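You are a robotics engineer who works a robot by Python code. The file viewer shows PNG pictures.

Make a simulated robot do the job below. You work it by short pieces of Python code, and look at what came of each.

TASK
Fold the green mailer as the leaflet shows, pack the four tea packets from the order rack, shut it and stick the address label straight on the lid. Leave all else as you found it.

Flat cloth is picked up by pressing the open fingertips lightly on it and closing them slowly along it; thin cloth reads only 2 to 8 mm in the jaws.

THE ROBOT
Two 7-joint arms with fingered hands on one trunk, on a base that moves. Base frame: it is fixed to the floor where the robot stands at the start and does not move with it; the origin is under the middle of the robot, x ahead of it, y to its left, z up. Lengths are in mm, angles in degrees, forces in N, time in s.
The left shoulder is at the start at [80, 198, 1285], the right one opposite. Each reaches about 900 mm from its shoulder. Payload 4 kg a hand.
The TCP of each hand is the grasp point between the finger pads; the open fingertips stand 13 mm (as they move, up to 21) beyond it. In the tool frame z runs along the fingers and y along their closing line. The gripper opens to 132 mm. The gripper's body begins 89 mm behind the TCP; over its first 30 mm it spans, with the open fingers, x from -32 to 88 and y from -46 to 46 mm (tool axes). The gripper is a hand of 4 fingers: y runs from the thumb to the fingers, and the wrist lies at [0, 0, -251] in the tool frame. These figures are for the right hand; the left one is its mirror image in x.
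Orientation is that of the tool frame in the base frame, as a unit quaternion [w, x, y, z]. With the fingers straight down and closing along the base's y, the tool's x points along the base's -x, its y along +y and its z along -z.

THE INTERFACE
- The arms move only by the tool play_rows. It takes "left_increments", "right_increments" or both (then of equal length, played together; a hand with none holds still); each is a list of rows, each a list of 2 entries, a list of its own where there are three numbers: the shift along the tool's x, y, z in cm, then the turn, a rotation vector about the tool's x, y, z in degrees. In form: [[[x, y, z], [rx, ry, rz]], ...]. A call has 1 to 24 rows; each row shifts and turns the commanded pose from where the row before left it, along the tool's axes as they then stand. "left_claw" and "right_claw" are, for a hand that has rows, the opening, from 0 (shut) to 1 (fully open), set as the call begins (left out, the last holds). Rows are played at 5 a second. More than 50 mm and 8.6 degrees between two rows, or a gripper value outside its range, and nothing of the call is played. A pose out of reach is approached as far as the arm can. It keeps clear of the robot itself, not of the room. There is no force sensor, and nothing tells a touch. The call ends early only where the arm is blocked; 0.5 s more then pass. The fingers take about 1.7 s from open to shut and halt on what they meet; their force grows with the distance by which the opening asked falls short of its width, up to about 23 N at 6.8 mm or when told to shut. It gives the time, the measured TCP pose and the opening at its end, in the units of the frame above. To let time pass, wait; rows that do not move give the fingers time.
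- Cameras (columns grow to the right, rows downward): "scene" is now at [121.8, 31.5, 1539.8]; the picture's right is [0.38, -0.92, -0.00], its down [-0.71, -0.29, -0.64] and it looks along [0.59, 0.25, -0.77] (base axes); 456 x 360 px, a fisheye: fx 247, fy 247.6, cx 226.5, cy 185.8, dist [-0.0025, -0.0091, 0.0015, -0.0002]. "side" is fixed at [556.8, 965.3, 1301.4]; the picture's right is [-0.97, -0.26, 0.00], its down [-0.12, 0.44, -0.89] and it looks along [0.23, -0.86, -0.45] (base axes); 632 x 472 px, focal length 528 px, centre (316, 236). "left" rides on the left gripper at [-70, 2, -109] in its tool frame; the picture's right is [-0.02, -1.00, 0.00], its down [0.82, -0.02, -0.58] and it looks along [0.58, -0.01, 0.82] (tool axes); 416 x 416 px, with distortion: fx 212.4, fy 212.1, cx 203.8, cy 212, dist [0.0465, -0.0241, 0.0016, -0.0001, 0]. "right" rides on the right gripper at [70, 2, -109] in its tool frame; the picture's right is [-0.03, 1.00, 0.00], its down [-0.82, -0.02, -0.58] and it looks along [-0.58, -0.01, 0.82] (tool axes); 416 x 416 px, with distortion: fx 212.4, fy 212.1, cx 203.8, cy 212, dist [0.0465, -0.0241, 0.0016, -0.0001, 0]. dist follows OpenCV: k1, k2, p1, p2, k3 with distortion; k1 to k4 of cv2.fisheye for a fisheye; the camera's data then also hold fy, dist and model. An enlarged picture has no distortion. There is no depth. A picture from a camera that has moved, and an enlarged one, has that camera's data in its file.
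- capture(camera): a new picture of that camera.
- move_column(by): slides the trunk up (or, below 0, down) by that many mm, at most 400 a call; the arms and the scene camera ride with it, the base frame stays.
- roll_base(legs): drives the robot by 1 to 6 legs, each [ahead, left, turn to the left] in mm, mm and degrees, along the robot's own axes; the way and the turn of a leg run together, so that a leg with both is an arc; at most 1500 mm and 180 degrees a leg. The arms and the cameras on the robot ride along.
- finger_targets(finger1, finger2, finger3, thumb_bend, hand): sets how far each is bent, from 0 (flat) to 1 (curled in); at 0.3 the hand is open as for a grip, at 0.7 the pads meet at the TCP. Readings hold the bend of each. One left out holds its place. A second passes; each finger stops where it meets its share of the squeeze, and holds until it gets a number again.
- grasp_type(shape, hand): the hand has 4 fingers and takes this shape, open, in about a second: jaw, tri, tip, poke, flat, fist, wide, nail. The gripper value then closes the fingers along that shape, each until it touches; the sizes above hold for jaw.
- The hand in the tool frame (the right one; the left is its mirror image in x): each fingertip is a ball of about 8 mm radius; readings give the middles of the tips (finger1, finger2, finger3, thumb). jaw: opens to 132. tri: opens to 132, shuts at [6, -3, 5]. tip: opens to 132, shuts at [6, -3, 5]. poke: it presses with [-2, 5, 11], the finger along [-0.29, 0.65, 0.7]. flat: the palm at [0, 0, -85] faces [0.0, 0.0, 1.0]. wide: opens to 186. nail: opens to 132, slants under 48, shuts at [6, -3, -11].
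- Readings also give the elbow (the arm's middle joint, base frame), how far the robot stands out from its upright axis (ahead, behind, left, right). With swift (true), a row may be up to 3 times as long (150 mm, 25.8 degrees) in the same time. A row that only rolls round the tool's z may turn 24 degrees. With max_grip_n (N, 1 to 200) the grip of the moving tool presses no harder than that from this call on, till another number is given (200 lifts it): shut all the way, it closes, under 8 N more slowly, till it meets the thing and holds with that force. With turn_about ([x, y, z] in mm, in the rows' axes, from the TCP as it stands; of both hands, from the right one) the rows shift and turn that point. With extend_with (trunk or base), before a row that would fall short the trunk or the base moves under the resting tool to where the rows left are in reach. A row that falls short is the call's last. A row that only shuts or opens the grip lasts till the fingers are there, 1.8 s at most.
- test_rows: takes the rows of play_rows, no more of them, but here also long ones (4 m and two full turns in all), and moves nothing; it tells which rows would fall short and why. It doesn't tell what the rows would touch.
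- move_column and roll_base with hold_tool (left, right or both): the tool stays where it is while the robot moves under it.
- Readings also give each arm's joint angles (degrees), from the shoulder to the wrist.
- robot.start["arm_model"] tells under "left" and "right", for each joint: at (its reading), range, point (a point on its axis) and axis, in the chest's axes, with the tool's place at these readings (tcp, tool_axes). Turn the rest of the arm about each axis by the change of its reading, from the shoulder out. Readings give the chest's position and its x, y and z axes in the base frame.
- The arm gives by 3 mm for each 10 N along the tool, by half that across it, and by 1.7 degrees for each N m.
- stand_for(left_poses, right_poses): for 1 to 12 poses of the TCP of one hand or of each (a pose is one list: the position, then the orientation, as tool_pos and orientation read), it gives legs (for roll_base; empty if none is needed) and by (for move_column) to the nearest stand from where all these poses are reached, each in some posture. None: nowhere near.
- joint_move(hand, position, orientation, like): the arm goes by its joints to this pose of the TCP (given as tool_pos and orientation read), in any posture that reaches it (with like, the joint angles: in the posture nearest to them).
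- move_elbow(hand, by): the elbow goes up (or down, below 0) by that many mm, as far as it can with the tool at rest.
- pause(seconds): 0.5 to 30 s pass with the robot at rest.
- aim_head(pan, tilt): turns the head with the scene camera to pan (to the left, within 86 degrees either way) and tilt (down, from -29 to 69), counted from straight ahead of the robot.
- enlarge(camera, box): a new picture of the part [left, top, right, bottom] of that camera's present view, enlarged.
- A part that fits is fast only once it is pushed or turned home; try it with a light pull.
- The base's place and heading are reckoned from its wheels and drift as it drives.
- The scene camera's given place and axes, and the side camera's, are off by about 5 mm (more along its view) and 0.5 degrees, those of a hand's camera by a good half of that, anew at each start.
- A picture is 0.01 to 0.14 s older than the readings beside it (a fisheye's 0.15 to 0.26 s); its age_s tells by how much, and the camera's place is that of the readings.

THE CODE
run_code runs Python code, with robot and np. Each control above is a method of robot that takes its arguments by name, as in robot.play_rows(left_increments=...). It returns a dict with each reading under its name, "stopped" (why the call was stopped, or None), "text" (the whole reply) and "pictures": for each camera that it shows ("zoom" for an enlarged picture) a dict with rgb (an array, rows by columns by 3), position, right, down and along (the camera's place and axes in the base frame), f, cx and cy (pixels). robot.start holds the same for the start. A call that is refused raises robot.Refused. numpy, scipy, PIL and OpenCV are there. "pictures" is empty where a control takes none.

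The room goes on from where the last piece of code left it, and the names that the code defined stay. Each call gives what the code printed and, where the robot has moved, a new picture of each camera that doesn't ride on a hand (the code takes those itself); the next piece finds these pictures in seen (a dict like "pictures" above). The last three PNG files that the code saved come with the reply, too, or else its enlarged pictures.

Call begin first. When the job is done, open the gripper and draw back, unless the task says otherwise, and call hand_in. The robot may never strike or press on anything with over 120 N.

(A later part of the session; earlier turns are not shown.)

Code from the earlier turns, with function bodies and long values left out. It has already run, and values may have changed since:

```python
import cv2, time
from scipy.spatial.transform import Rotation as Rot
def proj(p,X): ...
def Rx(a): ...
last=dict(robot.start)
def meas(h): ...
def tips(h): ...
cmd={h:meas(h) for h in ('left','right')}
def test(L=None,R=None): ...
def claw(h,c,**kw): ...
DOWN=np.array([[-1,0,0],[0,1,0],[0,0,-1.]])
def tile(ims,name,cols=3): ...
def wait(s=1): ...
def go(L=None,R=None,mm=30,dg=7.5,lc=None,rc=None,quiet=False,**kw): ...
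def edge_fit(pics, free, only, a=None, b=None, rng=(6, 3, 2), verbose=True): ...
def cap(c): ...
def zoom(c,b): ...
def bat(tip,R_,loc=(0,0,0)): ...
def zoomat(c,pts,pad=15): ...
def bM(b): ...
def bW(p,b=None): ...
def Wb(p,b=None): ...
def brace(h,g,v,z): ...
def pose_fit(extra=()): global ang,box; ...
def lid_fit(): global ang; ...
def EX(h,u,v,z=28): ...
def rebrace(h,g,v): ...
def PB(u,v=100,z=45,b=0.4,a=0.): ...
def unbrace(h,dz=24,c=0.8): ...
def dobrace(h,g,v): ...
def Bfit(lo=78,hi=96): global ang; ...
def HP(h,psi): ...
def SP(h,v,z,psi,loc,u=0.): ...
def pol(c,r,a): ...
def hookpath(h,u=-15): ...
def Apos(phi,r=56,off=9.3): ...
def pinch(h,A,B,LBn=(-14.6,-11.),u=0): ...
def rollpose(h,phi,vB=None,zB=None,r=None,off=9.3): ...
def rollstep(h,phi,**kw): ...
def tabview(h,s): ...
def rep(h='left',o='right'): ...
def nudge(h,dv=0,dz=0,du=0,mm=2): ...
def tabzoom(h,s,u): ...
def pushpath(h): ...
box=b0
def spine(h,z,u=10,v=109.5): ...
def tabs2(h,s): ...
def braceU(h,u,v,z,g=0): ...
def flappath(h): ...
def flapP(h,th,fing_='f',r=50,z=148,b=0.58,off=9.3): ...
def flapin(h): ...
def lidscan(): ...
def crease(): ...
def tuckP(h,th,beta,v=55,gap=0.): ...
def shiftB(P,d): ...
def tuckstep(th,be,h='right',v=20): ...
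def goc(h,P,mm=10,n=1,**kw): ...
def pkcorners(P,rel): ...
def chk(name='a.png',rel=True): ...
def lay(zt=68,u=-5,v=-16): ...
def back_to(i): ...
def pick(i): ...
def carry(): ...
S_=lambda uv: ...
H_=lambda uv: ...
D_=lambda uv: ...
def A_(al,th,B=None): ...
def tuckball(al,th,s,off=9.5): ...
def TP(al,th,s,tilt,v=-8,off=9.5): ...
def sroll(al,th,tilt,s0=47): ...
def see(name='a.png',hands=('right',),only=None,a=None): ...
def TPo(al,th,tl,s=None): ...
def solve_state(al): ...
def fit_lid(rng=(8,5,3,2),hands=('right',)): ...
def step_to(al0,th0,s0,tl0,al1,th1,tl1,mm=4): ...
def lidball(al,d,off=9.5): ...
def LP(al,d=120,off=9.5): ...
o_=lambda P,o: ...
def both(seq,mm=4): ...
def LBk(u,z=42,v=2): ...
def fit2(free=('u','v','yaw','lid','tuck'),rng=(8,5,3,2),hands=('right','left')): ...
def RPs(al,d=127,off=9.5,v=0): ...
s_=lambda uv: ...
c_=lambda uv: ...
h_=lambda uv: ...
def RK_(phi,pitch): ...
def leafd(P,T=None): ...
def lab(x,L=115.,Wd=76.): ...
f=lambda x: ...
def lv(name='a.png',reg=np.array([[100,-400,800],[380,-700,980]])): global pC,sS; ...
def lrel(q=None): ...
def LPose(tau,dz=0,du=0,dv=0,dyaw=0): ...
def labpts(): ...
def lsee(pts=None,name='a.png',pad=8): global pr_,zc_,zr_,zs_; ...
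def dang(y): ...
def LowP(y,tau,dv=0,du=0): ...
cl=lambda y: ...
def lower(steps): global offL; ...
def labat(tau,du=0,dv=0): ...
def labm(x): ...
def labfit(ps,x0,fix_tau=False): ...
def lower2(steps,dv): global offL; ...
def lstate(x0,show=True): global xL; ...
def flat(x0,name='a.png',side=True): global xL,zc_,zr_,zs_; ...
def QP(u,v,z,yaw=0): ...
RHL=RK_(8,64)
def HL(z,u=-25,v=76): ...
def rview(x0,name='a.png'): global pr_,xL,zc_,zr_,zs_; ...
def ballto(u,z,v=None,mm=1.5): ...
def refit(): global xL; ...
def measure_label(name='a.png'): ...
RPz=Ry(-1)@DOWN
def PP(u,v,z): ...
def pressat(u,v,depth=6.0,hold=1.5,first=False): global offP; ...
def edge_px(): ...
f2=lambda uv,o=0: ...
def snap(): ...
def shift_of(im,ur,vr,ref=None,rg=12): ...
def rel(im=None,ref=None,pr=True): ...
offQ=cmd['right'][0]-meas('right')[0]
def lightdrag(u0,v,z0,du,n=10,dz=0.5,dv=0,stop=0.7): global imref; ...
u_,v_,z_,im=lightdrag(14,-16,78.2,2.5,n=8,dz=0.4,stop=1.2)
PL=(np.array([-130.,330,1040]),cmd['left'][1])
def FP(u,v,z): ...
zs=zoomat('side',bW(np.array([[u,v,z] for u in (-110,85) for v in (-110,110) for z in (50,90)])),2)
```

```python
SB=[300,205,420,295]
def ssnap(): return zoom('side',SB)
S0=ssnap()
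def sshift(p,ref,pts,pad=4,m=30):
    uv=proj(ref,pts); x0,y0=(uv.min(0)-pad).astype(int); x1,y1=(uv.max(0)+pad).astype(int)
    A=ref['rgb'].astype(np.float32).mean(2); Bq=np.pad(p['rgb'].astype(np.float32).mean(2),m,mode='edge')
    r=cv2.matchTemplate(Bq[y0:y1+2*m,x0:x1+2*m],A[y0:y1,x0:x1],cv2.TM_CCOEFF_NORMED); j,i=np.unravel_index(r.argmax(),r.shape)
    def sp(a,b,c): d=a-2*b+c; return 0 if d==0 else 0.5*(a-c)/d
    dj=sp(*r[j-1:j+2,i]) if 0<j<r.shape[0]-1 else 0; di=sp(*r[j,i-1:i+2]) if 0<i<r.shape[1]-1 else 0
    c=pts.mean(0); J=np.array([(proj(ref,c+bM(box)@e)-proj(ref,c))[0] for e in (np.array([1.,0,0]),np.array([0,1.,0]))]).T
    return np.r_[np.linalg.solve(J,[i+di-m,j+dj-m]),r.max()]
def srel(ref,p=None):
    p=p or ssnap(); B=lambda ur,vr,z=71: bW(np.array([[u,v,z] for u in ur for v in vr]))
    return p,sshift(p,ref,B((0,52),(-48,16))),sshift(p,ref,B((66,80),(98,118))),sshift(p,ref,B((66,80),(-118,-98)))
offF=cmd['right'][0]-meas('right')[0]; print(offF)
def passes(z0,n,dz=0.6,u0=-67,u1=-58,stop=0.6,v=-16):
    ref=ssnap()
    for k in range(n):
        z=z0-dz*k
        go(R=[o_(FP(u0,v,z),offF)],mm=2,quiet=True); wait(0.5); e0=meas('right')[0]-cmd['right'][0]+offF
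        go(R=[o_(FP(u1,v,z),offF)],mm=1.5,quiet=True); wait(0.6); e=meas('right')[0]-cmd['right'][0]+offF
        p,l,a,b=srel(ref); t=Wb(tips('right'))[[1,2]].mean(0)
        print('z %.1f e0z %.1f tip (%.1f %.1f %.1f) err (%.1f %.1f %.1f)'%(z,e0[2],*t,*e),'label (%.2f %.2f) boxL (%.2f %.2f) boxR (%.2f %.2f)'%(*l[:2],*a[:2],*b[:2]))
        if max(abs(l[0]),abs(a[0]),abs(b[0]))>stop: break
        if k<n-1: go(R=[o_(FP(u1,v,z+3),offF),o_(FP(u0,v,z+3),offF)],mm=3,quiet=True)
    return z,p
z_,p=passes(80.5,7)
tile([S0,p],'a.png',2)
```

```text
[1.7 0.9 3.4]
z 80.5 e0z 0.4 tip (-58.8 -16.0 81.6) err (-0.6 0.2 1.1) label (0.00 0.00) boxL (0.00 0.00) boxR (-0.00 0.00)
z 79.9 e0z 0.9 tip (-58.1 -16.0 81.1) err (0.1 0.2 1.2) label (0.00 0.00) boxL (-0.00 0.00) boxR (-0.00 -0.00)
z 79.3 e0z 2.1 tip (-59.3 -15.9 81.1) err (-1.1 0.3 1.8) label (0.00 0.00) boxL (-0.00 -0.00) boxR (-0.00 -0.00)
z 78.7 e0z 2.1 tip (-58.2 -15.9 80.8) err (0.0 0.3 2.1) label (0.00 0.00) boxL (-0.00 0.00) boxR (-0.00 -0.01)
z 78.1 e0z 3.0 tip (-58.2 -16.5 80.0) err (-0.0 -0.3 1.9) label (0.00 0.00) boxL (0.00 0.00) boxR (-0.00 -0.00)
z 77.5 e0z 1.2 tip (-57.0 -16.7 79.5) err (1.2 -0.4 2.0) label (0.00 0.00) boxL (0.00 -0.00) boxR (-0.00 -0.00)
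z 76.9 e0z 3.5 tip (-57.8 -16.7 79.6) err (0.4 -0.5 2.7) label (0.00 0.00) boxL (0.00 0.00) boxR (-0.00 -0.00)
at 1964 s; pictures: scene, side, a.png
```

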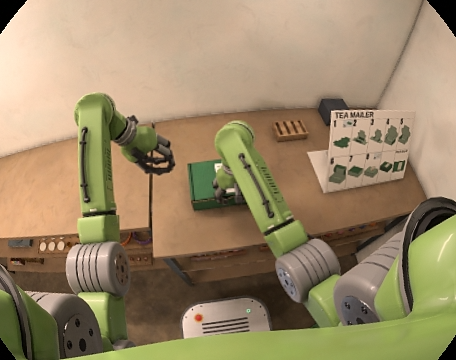

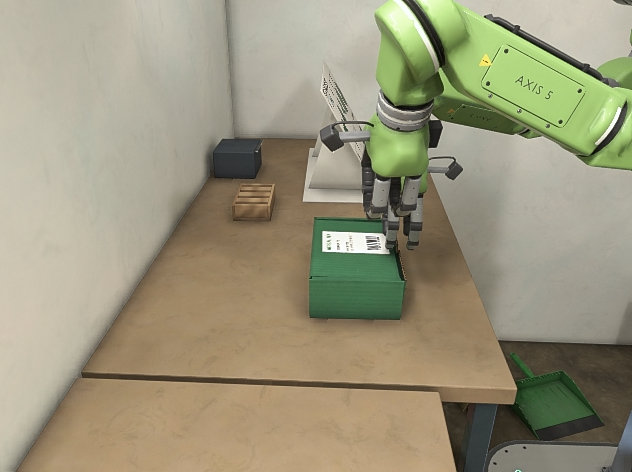

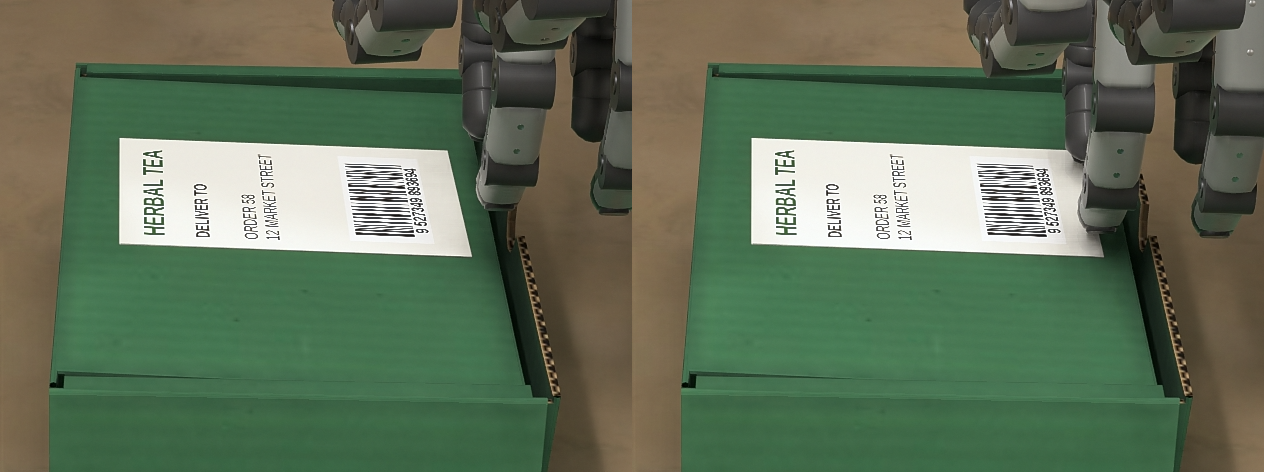

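```python
go(R=[o_(FP(-58,-16,80),offF),o_(FP(-67,-16,80),offF)],mm=3,quiet=True)
z_,p=passes(76.2,8,dz=0.6,u0=-66,u1=-57)
tile([S0,p,cap('right')],'a.png',3)
```

```text
z 76.2 e0z 3.1 tip (-56.9 -16.6 79.7) err (0.3 -0.4 3.5) label (0.00 0.00) boxL (0.00 -0.00) boxR (-0.00 -0.00)
z 75.6 e0z 3.7 tip (-56.7 -16.1 78.9) err (0.5 0.2 3.3) label (0.00 0.00) boxL (0.00 -0.00) boxR (-0.00 -0.01)
z 75.0 e0z 4.0 tip (-56.6 -16.6 79.0) err (0.6 -0.4 4.0) label (0.00 0.00) boxL (0.00 -0.00) boxR (-0.00 -0.01)
z 74.4 e0z 3.4 tip (-56.1 -17.4 76.9) err (1.1 -1.1 2.5) label (0.00 0.00) boxL (0.00 -0.00) boxR (-0.00 -0.00)
z 73.8 e0z 3.0 tip (-56.0 -15.5 77.7) err (1.2 0.7 3.9) label (0.00 0.00) boxL (0.00 0.00) boxR (-0.00 -0.01)
z 73.2 e0z 4.2 tip (-56.3 -17.1 77.6) err (0.9 -0.8 4.4) label (-0.00 0.00) boxL (0.00 0.00) boxR (-0.00 -0.00)
z 72.6 e0z 4.1 tip (-56.0 -16.5 76.5) err (1.2 -0.2 3.9) label (1.26 0.01) boxL (1.29 -0.02) boxR (1.12 -0.04)
at 1997 s; pictures: scene, side, a.png
```

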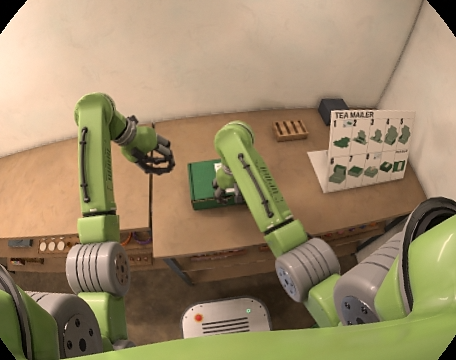

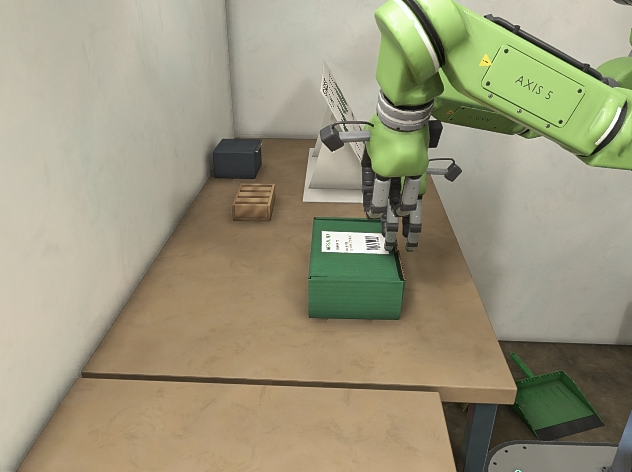

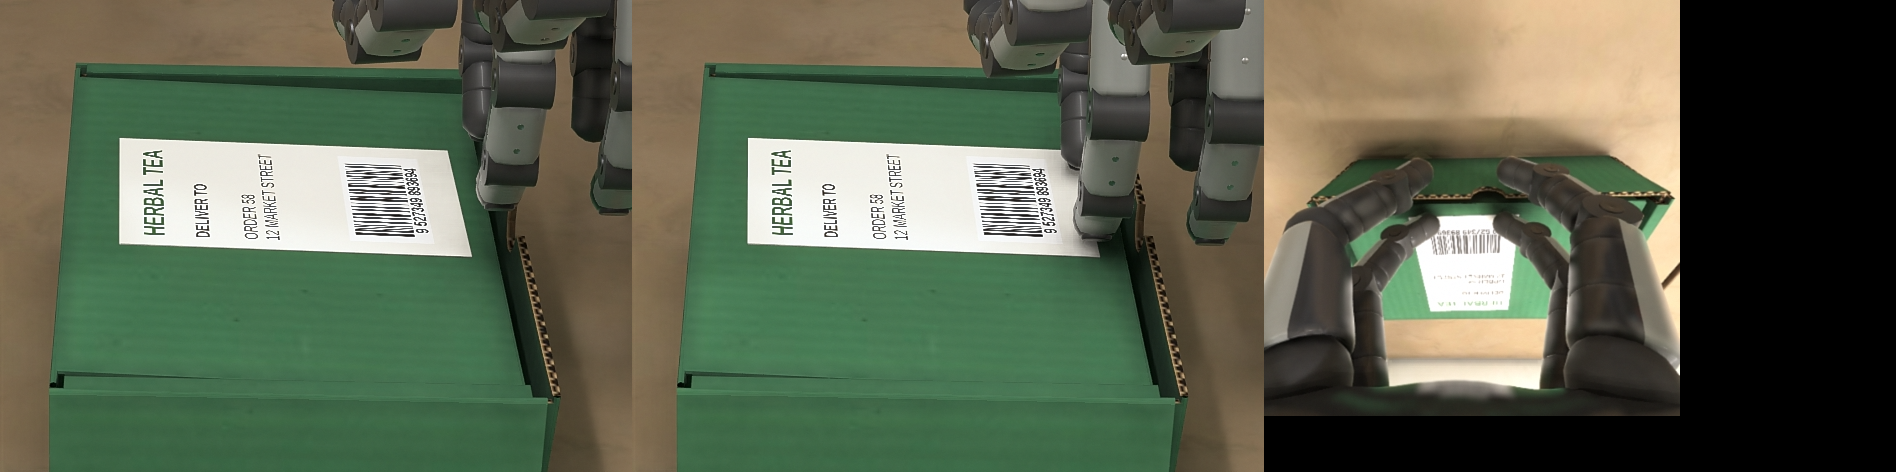

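```python
box['u']+=1.2
def twostage(z,ua=-69,ub=-64,uc=-56,v=-16):
    go(R=[o_(FP(Wb(cmd['right'][0]-offF)[0]+18,v,79),offF),o_(FP(ua,v,79),offF)],mm=3,quiet=True)
    ref=ssnap(); go(R=[o_(FP(ua,v,z),offF)],mm=1.5,quiet=True); wait(0.6)
    for u in (ua,ub,(ub+uc)/2,uc):
        if u!=ua: go(R=[o_(FP(u,v,z),offF)],mm=1.2,quiet=True); wait(0.6)
        p,l,a,b=srel(ref); t=Wb(meas('right')[0]+meas('right')[1]@[-18,0,5.3])
        print('z %.1f u %.0f tip (%.1f %.1f %.1f)'%(z,u,*t),'label (%.2f %.2f) boxL (%.2f %.2f) boxR (%.2f %.2f)'%(*l[:2],*a[:2],*b[:2]))
    d=bM(box)@np.r_[(a[:2]+b[:2])/2,0]; box['u']+=d[0]; box['v']+=d[1]
    return p
p1=twostage(72.6); p2=twostage(72.1)
zz=zoomat('side',bW(np.array([[u,v,z] for u in (-100,-35) for v in (-50,25) for z in (62,85)])),1)
tile([p1,p2,zz],'a.png',3)
```

```text
z 72.6 u -69 tip (-67.5 -15.9 77.6) label (-0.00 -0.00) boxL (0.00 -0.00) boxR (-0.00 -0.00)
z 72.6 u -64 tip (-62.3 -16.2 76.8) label (-0.00 -0.00) boxL (0.00 -0.00) boxR (-0.00 0.00)
z 72.6 u -60 tip (-58.3 -15.6 77.4) label (1.28 0.03) boxL (1.53 -0.01) boxR (1.04 0.04)
z 72.6 u -56 tip (-55.7 -15.9 76.9) label (1.28 0.05) boxL (1.53 -0.01) boxR (1.04 0.04)
z 72.1 u -69 tip (-66.7 -15.6 76.1) label (-0.00 -0.00) boxL (0.00 -0.00) boxR (-0.00 -0.01)
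z 72.1 u -64 tip (-63.6 -15.0 76.4) label (0.00 -0.00) boxL (0.00 0.00) boxR (-0.00 -0.00)
z 72.1 u -60 tip (-58.2 -15.5 75.9) label (2.30 -0.12) boxL (2.39 -0.18) boxR (2.18 -0.11)
z 72.1 u -56 tip (-55.2 -16.0 77.2) label (2.29 -0.12) boxL (2.39 -0.18) boxR (2.18 -0.10)
at 2015 s; pictures: scene, side, a.png
```

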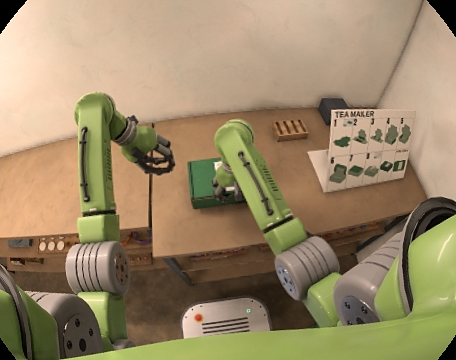

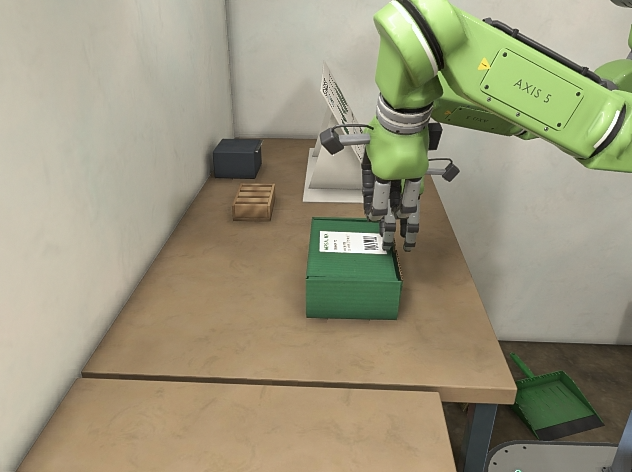

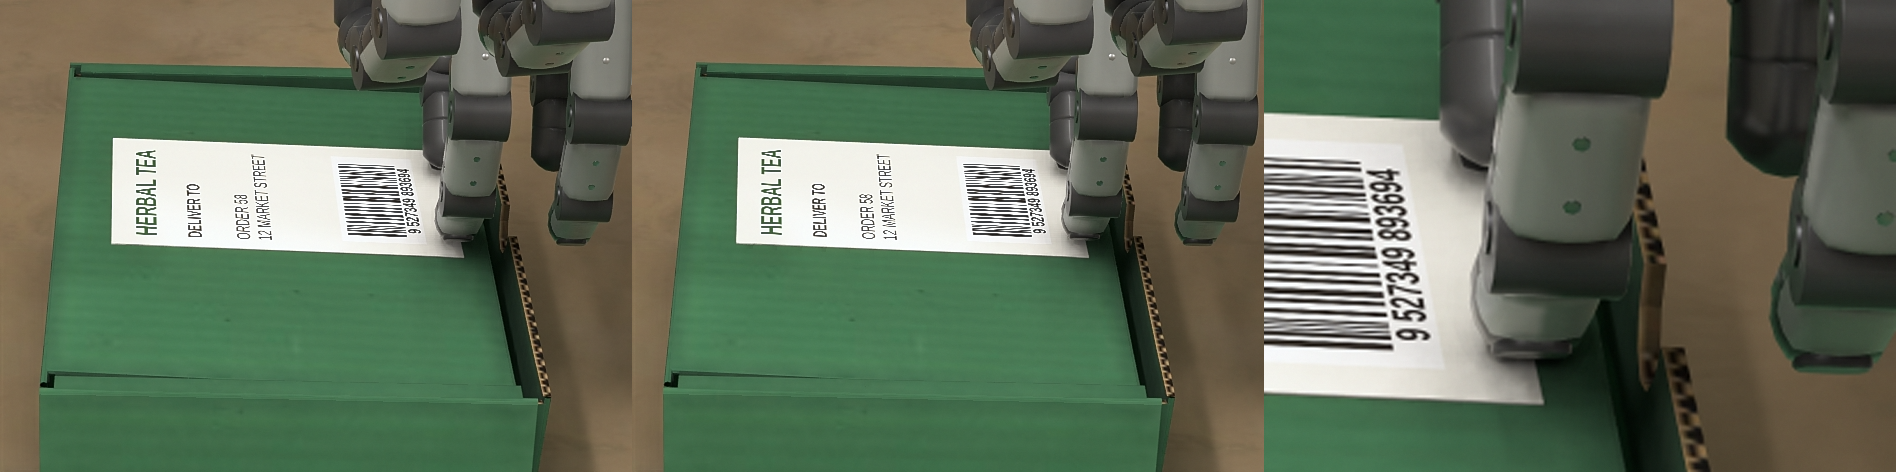

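```python
go(R=[o_(FP(Wb(cmd['right'][0]-offF)[0]+18,-16,82),offF),o_(FP(-68,-16,82),offF)],mm=3,quiet=True)
print(box); test(L=[HL(150,-20,90),HL(110,-20,70),HL(86,-20,66)])
go(L=[HL(150,-20,90)],mm=20,quiet=True); goc('left',HL(110,-20,70),mm=12); goc('left',HL(86,-20,66),mm=6); wait(0.8)
offL=cmd['left'][0]-meas('left')[0]; print(offL, np.round(Wb(tips('left')),1))
for z in (83,81,79.5,78,76.5,75,73.5):
    go(L=[o_(HL(z,-20,66),offL)],mm=1.5,quiet=True); wait(0.6); g=(meas('left')[0]-cmd['left'][0]+offL)[2]; print(z,'give %.1f'%g)
    if g>4.0 and z<78: break
tile([cap('left'),cap('right'),ssnap()],'a.png',3)
```

```text
{'u': np.float64(14.854939882531994), 'v': np.float64(-65.6353274223984), 'z': 802.5, 'yaw': np.float64(1.868733346478587), 'pitch': 0.0, 'roll': 0.0}
every row is in reach
left fingertips at the last pose, as now bent (base frame): [[675.0, 253.0, 888.0], [643.0, 238.0, 887.0], [646.0, 230.0, 891.0], [679.0, 245.0, 891.0]]
left at [ -7.9   8.3 916.4] resid [-0.1  2.5 -0.6]
left at [ -7.3   2.4 892.8] resid [ 0.4  0.6 -0.2]
[-0.5 -0.7  0.6] [[ -2.8  74.9  83.5]
 [-37.2  69.2  83.4]
 [-36.4  60.4  86.8]
 [ -1.1  66.9  86.9]]
83 give 0.6
81 give 1.0
79.5 give 1.3
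78 give 0.0
76.5 give 3.2
75 give 4.6
at 2030 s; pictures: scene, side, a.png
```

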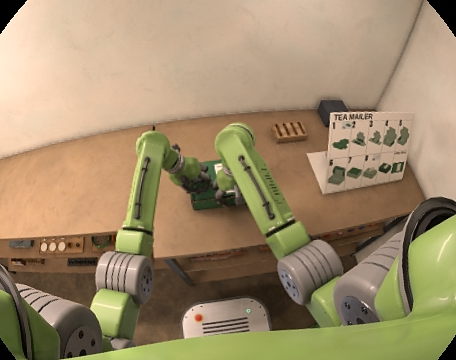

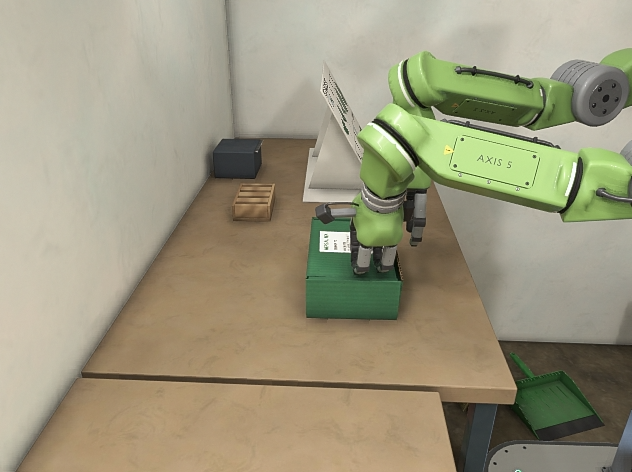

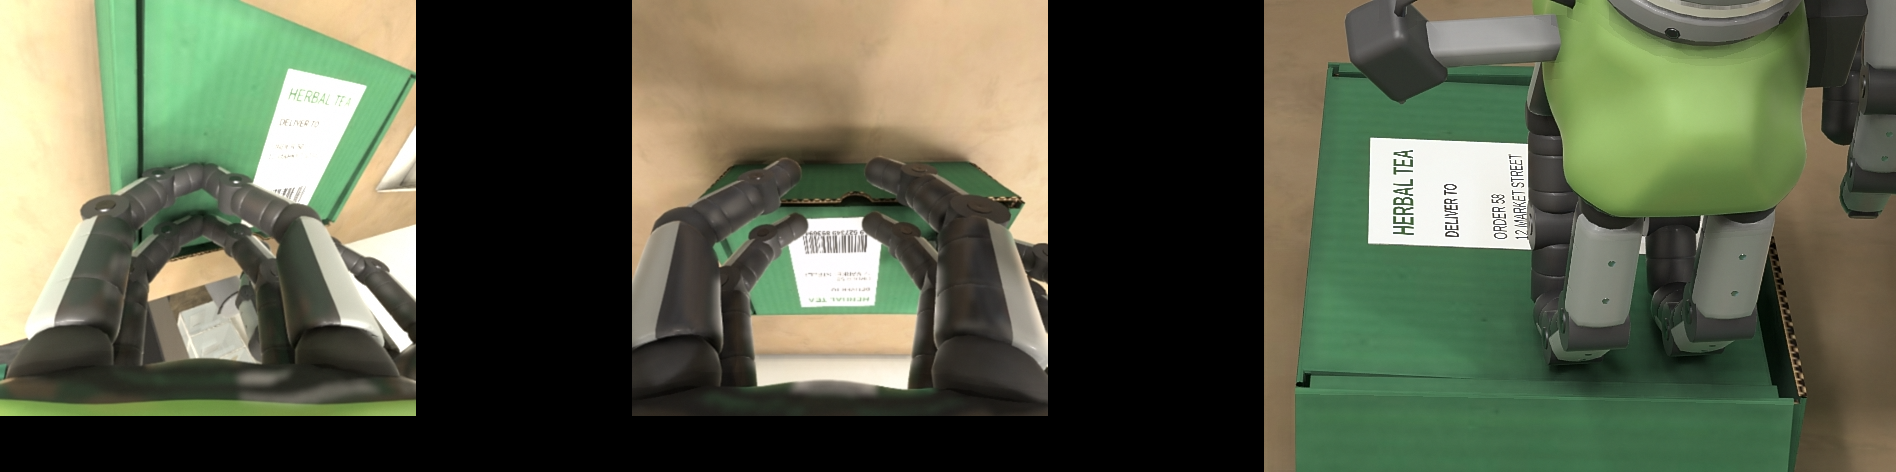

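```python
def srel(ref,p=None):
    p=p or ssnap(); B=lambda ur,vr,z=71: bW(np.array([[u,v,z] for u in ur for v in vr]))
    return p,sshift(p,ref,B((22,52),(-48,16))),sshift(p,ref,B((66,80),(98,118))),sshift(p,ref,B((68,80),(-118,-98)))
def fine(z,us,v=-16,stop=3.5):
    go(R=[o_(FP(Wb(cmd['right'][0]-offF)[0]+18,v,79),offF),o_(FP(us[0],v,79),offF)],mm=3,quiet=True)
    ref=ssnap(); go(R=[o_(FP(us[0],v,z),offF)],mm=1.5,quiet=True); wait(0.6)
    for u in us:
        if u!=us[0]: go(R=[o_(FP(u,v,z),offF)],mm=1.2,quiet=True); wait(0.5)
        p,l,a,b=srel(ref); t=Wb(meas('right')[0]+meas('right')[1]@[-18,0,5.3])
        print('z %.1f u %.1f tip (%.1f %.1f %.1f)'%(z,u,*t),'label (%.2f %.2f) boxL (%.2f %.2f) boxR (%.2f %.2f)'%(*l[:2],*a[:2],*b[:2]))
        if l[0]-(a[0]+b[0])/2>stop: break
    d=bM(box)@np.r_[(a[:2]+b[:2])/2,0]; box['u']+=d[0]; box['v']+=d[1]
    return p
p1=fine(72.1,[-68,-65,-63,-61.5,-60,-58.5,-57,-55])
tile([p1,cap('right')],'a.png',2)
```

```text
z 72.1 u -68.0 tip (-67.0 -15.7 76.2) label (0.00 -0.00) boxL (0.00 -0.00) boxR (-0.00 -0.01)
z 72.1 u -65.0 tip (-63.2 -16.5 76.7) label (0.00 -0.01) boxL (0.01 -0.01) boxR (-0.00 -0.01)
z 72.1 u -63.0 tip (-60.8 -15.5 76.5) label (0.00 -0.01) boxL (0.01 -0.01) boxR (-0.00 -0.01)
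z 72.1 u -61.5 tip (-62.2 -16.6 77.3) label (0.00 -0.01) boxL (0.01 -0.01) boxR (-0.00 -0.02)
z 72.1 u -60.0 tip (-60.2 -15.5 76.9) label (0.00 -0.01) boxL (0.01 -0.01) boxR (-0.00 -0.02)
z 72.1 u -58.5 tip (-58.1 -16.1 76.7) label (0.01 -0.01) boxL (0.01 -0.02) boxR (-0.00 -0.03)
z 72.1 u -57.0 tip (-57.1 -15.7 77.0) label (0.01 -0.01) boxL (0.02 -0.02) boxR (-0.00 -0.02)
z 72.1 u -55.0 tip (-54.7 -15.9 76.6) label (-0.00 -0.06) boxL (0.02 -0.02) boxR (-0.00 -0.02)
at 2041 s; pictures: scene, side, a.png
```

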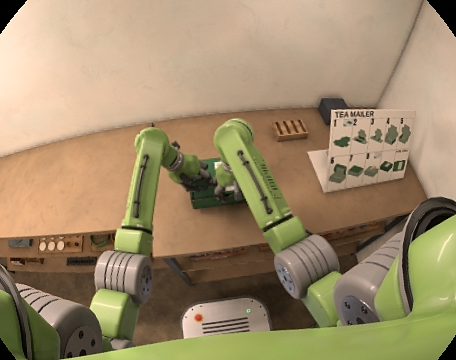

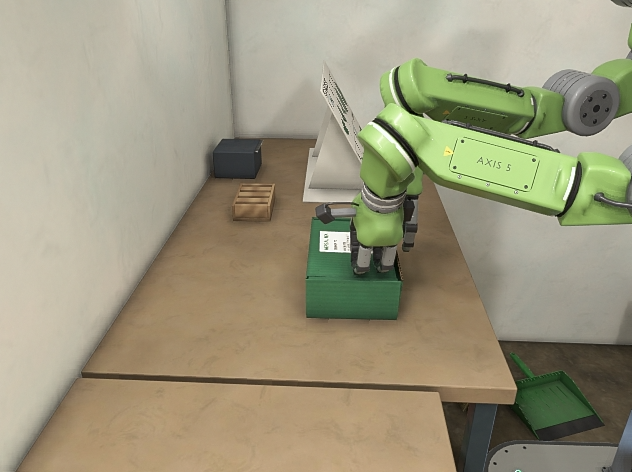

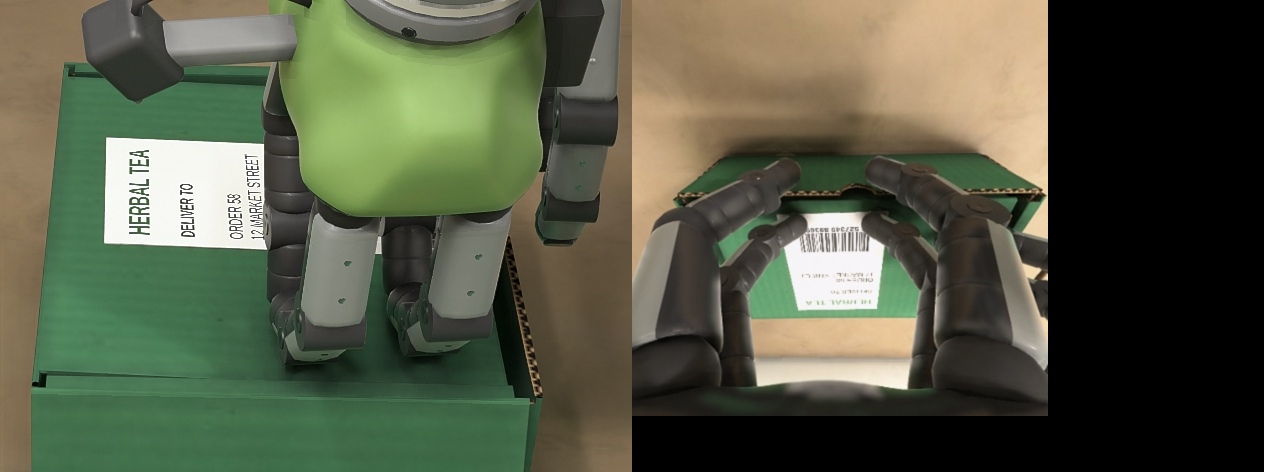

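```python
p1=fine(71.2,[-68,-65,-63,-61.5,-60,-58.5,-57,-55,-53])
tile([p1,cap('right')],'a.png',2)
```

```text
z 71.2 u -68.0 tip (-66.2 -16.0 75.8) label (0.00 -0.00) boxL (0.00 -0.00) boxR (-0.00 0.00)
z 71.2 u -65.0 tip (-63.1 -15.6 75.8) label (0.00 -0.00) boxL (0.00 -0.00) boxR (-0.00 0.01)
z 71.2 u -63.0 tip (-62.6 -15.9 76.4) label (0.01 -0.02) boxL (0.00 -0.00) boxR (-0.00 -0.00)
z 71.2 u -61.5 tip (-61.6 -15.4 77.7) label (0.67 0.06) boxL (0.16 0.37) boxR (1.09 0.24)
z 71.2 u -60.0 tip (-59.8 -15.4 76.0) label (2.78 0.84) boxL (0.84 1.52) boxR (4.42 1.39)
z 71.2 u -58.5 tip (-59.7 -15.6 76.2) label (3.77 1.37) boxL (1.18 2.09) boxR (6.05 2.03)
z 71.2 u -57.0 tip (-56.8 -15.5 75.6) label (6.56 2.68) boxL (1.91 4.01) boxR (10.87 4.04)
z 71.2 u -55.0 tip (-55.4 -15.6 76.2) label (7.70 3.33) boxL (2.24 4.82) boxR (10.84 4.98)
z 71.2 u -53.0 tip (-54.0 -15.2 76.3) label (9.57 4.38) boxL (2.77 6.14) boxR (-6.24 -25.96)
at 2055 s; pictures: scene, side, a.png
```

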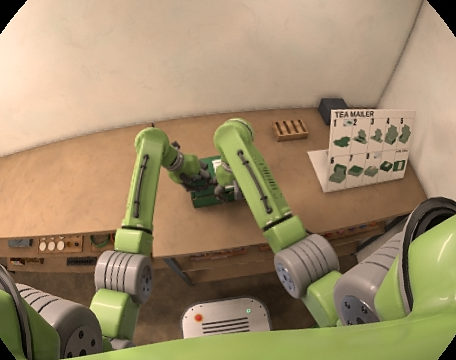

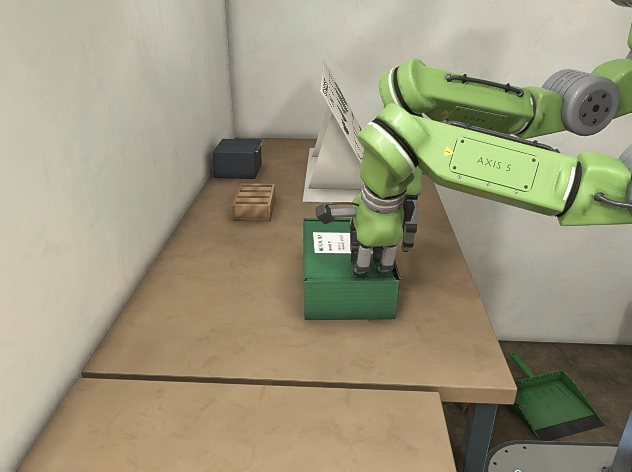

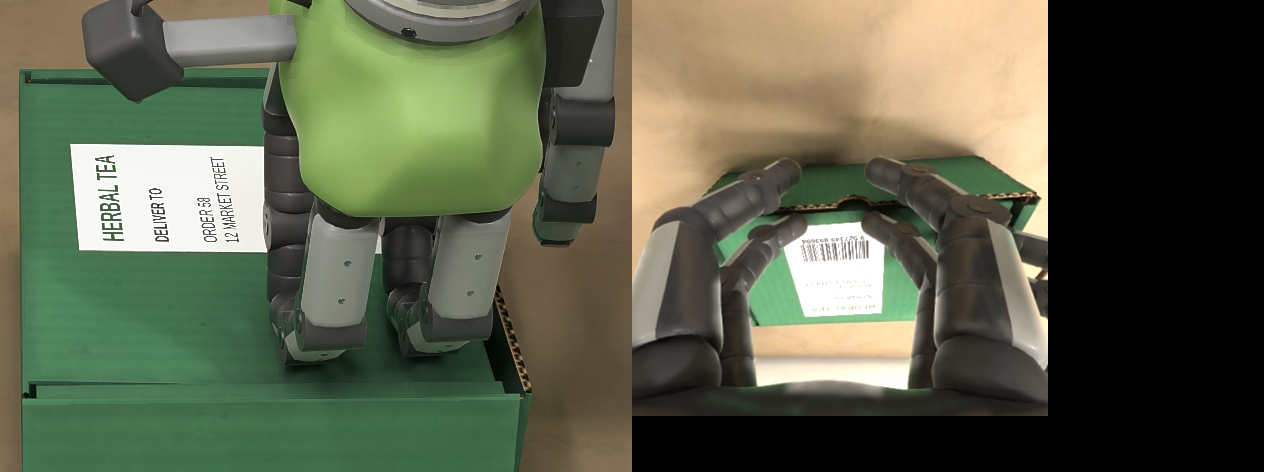

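```python
go(R=[(cmd['right'][0]+[-3,0,0],None)],mm=1.5,quiet=True)
go(R=[(cmd['right'][0]+[0,0,10],None)],mm=2.5,quiet=True)
go(R=[(cmd['right'][0]+[0,0,50],None)],mm=12,quiet=True)
go(L=[(cmd['left'][0]+[0,0,10],None)],mm=2,quiet=True)
go(L=[(cmd['left'][0]+[0,20,40],None),(np.array([-16.,92,1030]),None)],mm=15,quiet=True)
go(R=[(np.array([-20.,-130,980]),None),(np.array([45.,-200,990]),Rx(30)@DOWN)],mm=20)
wait(0.8)
box.update(u=14.85+9.0,v=-65.6+1.5,yaw=1.87+3.5)
reg=bW(np.array([[u,v,z] for u in (-85,85) for v in (-120,120) for z in (0,72)])); z=zoomat('scene',reg,4)
a_,b_=edge_fit([z],['u','v','yaw'],['F','SL','SR','B'],rng=(8,5,3)); box.update(b_)
measure_label()
```

```text
right p [  42.5 -199.8  991.2] err [-2.5  0.2  1.2] rot [ 0.2 -0.1  0.3] open 34.5 t 2066.6
{'u': 24.6, 'v': -62.7, 'yaw': 5.4} n [175] med 1.06
{'u': 24.5, 'v': -62.6, 'yaw': 5.2} n [168] med 0.51
label L at 21.4 slope -0.44 deg
label R at -54.7 slope 1.37 deg
gap L at 104.1 slope -0.54 deg
gap R at -105.5 slope -0.79 deg
label far at 57.1 slope -0.91 deg
label near at -60.1 slope -0.77 deg
hinge at 74.9 slope 0.29 deg
at 2067 s; pictures: scene, side, a.png
```

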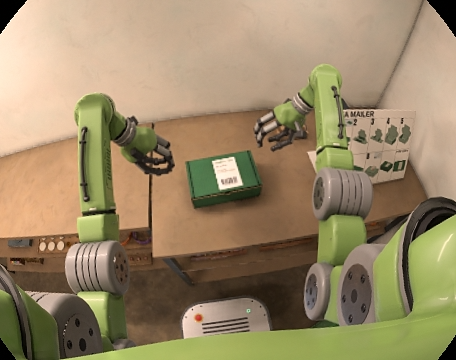

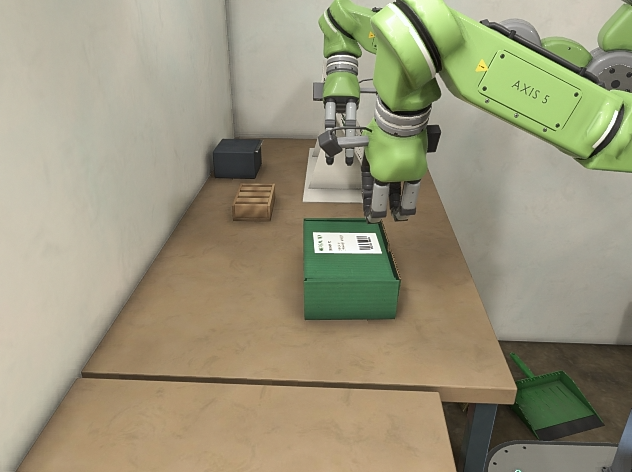

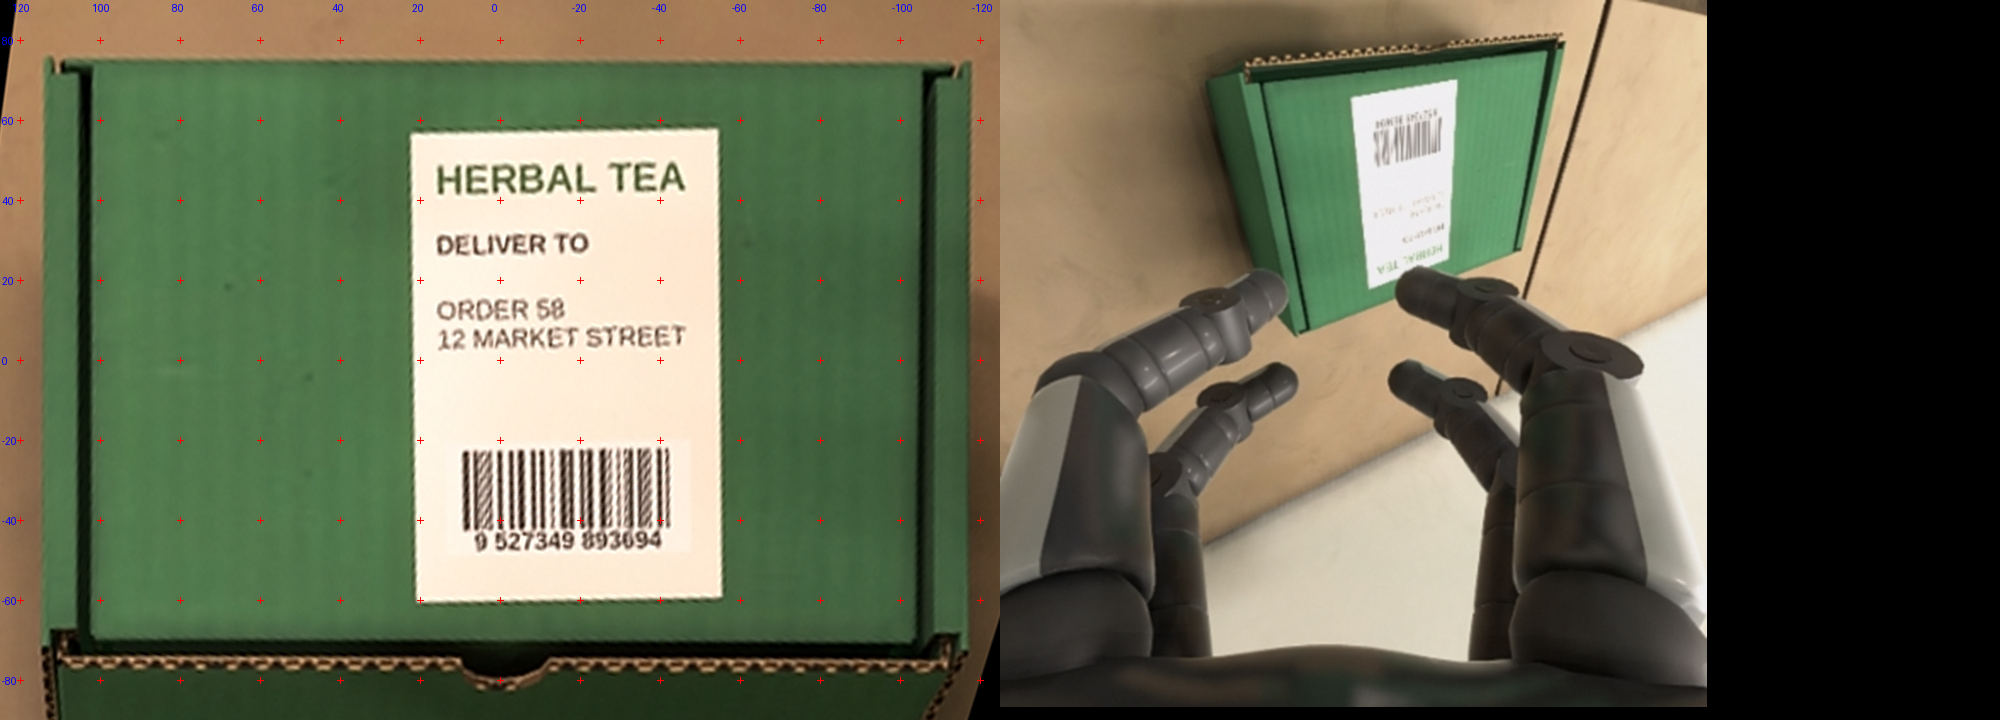

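```python
RS=Rot.from_euler('y',-2,degrees=True).as_matrix()@RPz
far=RS@np.array([-18,0,0.]); print('far row offset',far.round(2))
if far[2]<0: RS=Rot.from_euler('y',2,degrees=True).as_matrix()@RPz; print(RS@np.array([-18,0,0.]))
def SP(u,dz,v=-16.6): return bat([u,v,79.8+(u-20)*0.035+dz],RS,[0,0,5.3])
go(R=[(np.array([30.,-110,985]),RPz),SP(30,40)],mm=20,rc=0.34,quiet=True); wait(0.5)
goc('right',SP(30,10),mm=8); wait(0.6)
offS=cmd['right'][0]-meas('right')[0]; offS[2]=0; print(offS,np.round(Wb(tips('right')),1))
def stroke(ua,ub,depth=3.5):
    ref=ssnap()
    go(R=[o_(SP(ua,3),offS)],mm=3,quiet=True); go(R=[o_(SP(ua,-depth),offS)],mm=1.5,quiet=True); wait(1.5)
    print('start',np.round(Wb(tips('right')),1).tolist())
    go(R=[o_(SP(ub,-depth),offS)],mm=3,quiet=True); wait(1.5)
    print('end',np.round(Wb(tips('right')),1).tolist())
    go(R=[o_(SP(ub,2),offS)],mm=1.5,quiet=True); go(R=[o_(SP(ub,12),offS)],mm=4,quiet=True); wait(0.5)
    p,l,a,b=srel(ref); print('box shift',a.round(2),b.round(2)); d=bM(box)@np.r_[a[:2],0]; box['u']+=d[0]; box['v']+=d[1]
    return p
p1=stroke(30,-33)
tile([p1,cap('right')],'a.png',2)
```

```text
far row offset [18.   0.   0.9]
right at [ 57.2 -75.4 896.9] resid [ 1.6  1.  -1. ]
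[ 0.5 -0.3  0. ] [[ 13.6  14.5  88.1]
 [ 49.4  15.6  90.1]
 [ 49.2 -45.9  89.7]
 [ 12.4 -45.5  88.7]]
start [[12.2, 13.0, 78.8], [47.9, 14.2, 80.7], [47.8, -47.3, 80.2], [11.4, -48.0, 79.1]]
end [[-50.8, 14.7, 77.2], [-15.0, 15.5, 78.8], [-15.2, -46.0, 78.2], [-50.8, -45.5, 77.0]]
Traceback (most recent call last):
  File "code269", line 17, in <module>
    p1=stroke(30,-33)
  File "code269", line 15, in stroke
    p,l,a,b=srel(ref); print('box shift',a.round(2),b.round(2)); d=bM(box)@np.r_[a[:2],0]; box['u']+=d[0]; box['v']+=d[1]
            ~~~~^^^^^
  File "code266", line 3, in srel
    return p,sshift(p,ref,B((22,52),(-48,16))),sshift(p,ref,B((66,80),(98,118))),sshift(p,ref,B((68,80),(-118,-98)))
                                               ~~~~~~^^^^^^^^^^^^^^^^^^^^^^^^^^^
  File "code262", line 7, in sshift
    r=cv2.matchTemplate(Bq[y0:y1+2*m,x0:x1+2*m],A[y0:y1,x0:x1],cv2.TM_CCOEFF_NORMED); j,i=np.unravel_index(r.argmax(),r.shape)
cv2.error: OpenCV(4.12.0) /io/opencv/modules/imgproc/src/templmatch.cpp:587: error: (-215:Assertion failed) corr.rows <= img.rows + templ.rows - 1 && corr.cols <= img.cols + templ.cols - 1 in function 'crossCorr'
at 2085 s; pictures: scene, side, 3070_zoom.png, 3079_zoom.png
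```

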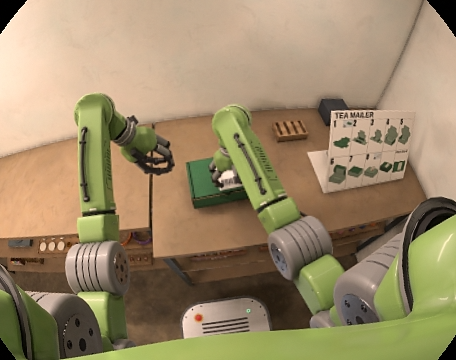

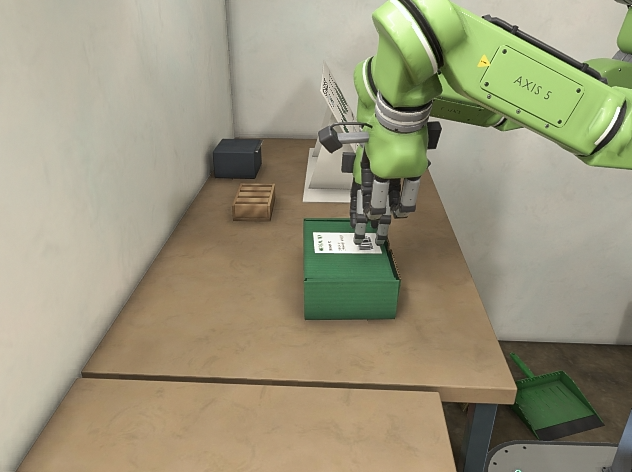

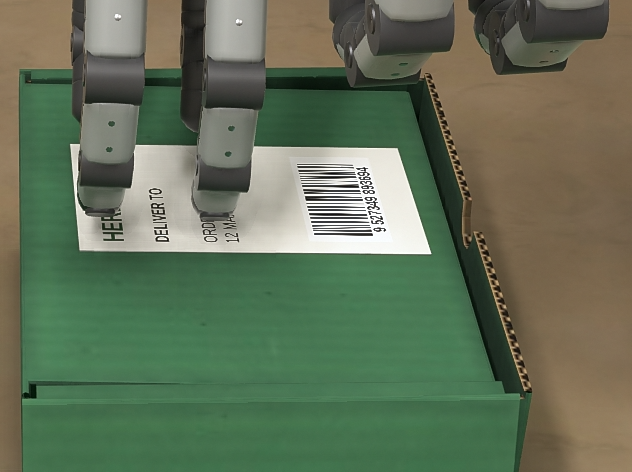

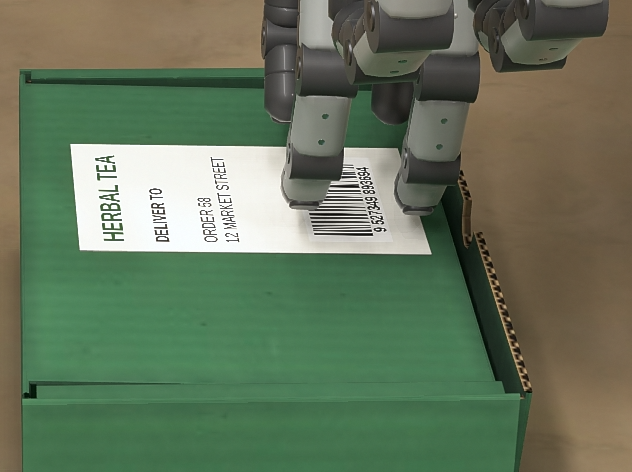

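```python
SB=[290,203,416,297]
claw('right',0.08); wait(0.5); print(np.round(Wb(tips('right')),1))
go(R=[o_(SP(30,12),offS)],mm=12,quiet=True); wait(0.5)
p1=stroke(30,-33,depth=4.0)
go(R=[o_(SP(-20,60),offS)],mm=12,quiet=True)
go(R=[(np.array([0.,-130,985]),None),(np.array([45.,-200,990]),Rx(30)@DOWN)],mm=20,rc=0.26); wait(0.8)
measure_label()
```

```text
[[-52.5  -4.1  90. ]
 [-16.9  -4.   92.1]
 [-16.5 -30.3  91.9]
 [-52.9 -29.8  89.8]]
start [[10.3, -2.9, 78.9], [45.8, -2.7, 80.8], [46.3, -29.0, 80.7], [9.9, -28.6, 78.6]]
end [[-53.4, -3.9, 76.9], [-17.8, -3.7, 78.8], [-17.3, -30.0, 78.7], [-53.0, -30.3, 76.8]]
box shift [-0.1 -0.   1. ] [-0.2 -0.   1. ]
right p [  44.  -201.3  989.5] err [-1.  -1.3 -0.5] rot [ 0.2 -0.3  0.2] open 36.1 t 2106.2
{'u': 24.0, 'v': -62.5, 'yaw': 5.2} n [156] med 0.4
label L at 21.3 slope -1.06 deg
label R at -54.5 slope 1.54 deg
gap L at 104.1 slope -0.42 deg
gap R at -105.3 slope -0.68 deg
label far at 57.5 slope -0.88 deg
label near at -59.6 slope -0.91 deg
hinge at 75.2 slope 0.19 deg
at 2107 s; pictures: scene, side, a.png
```

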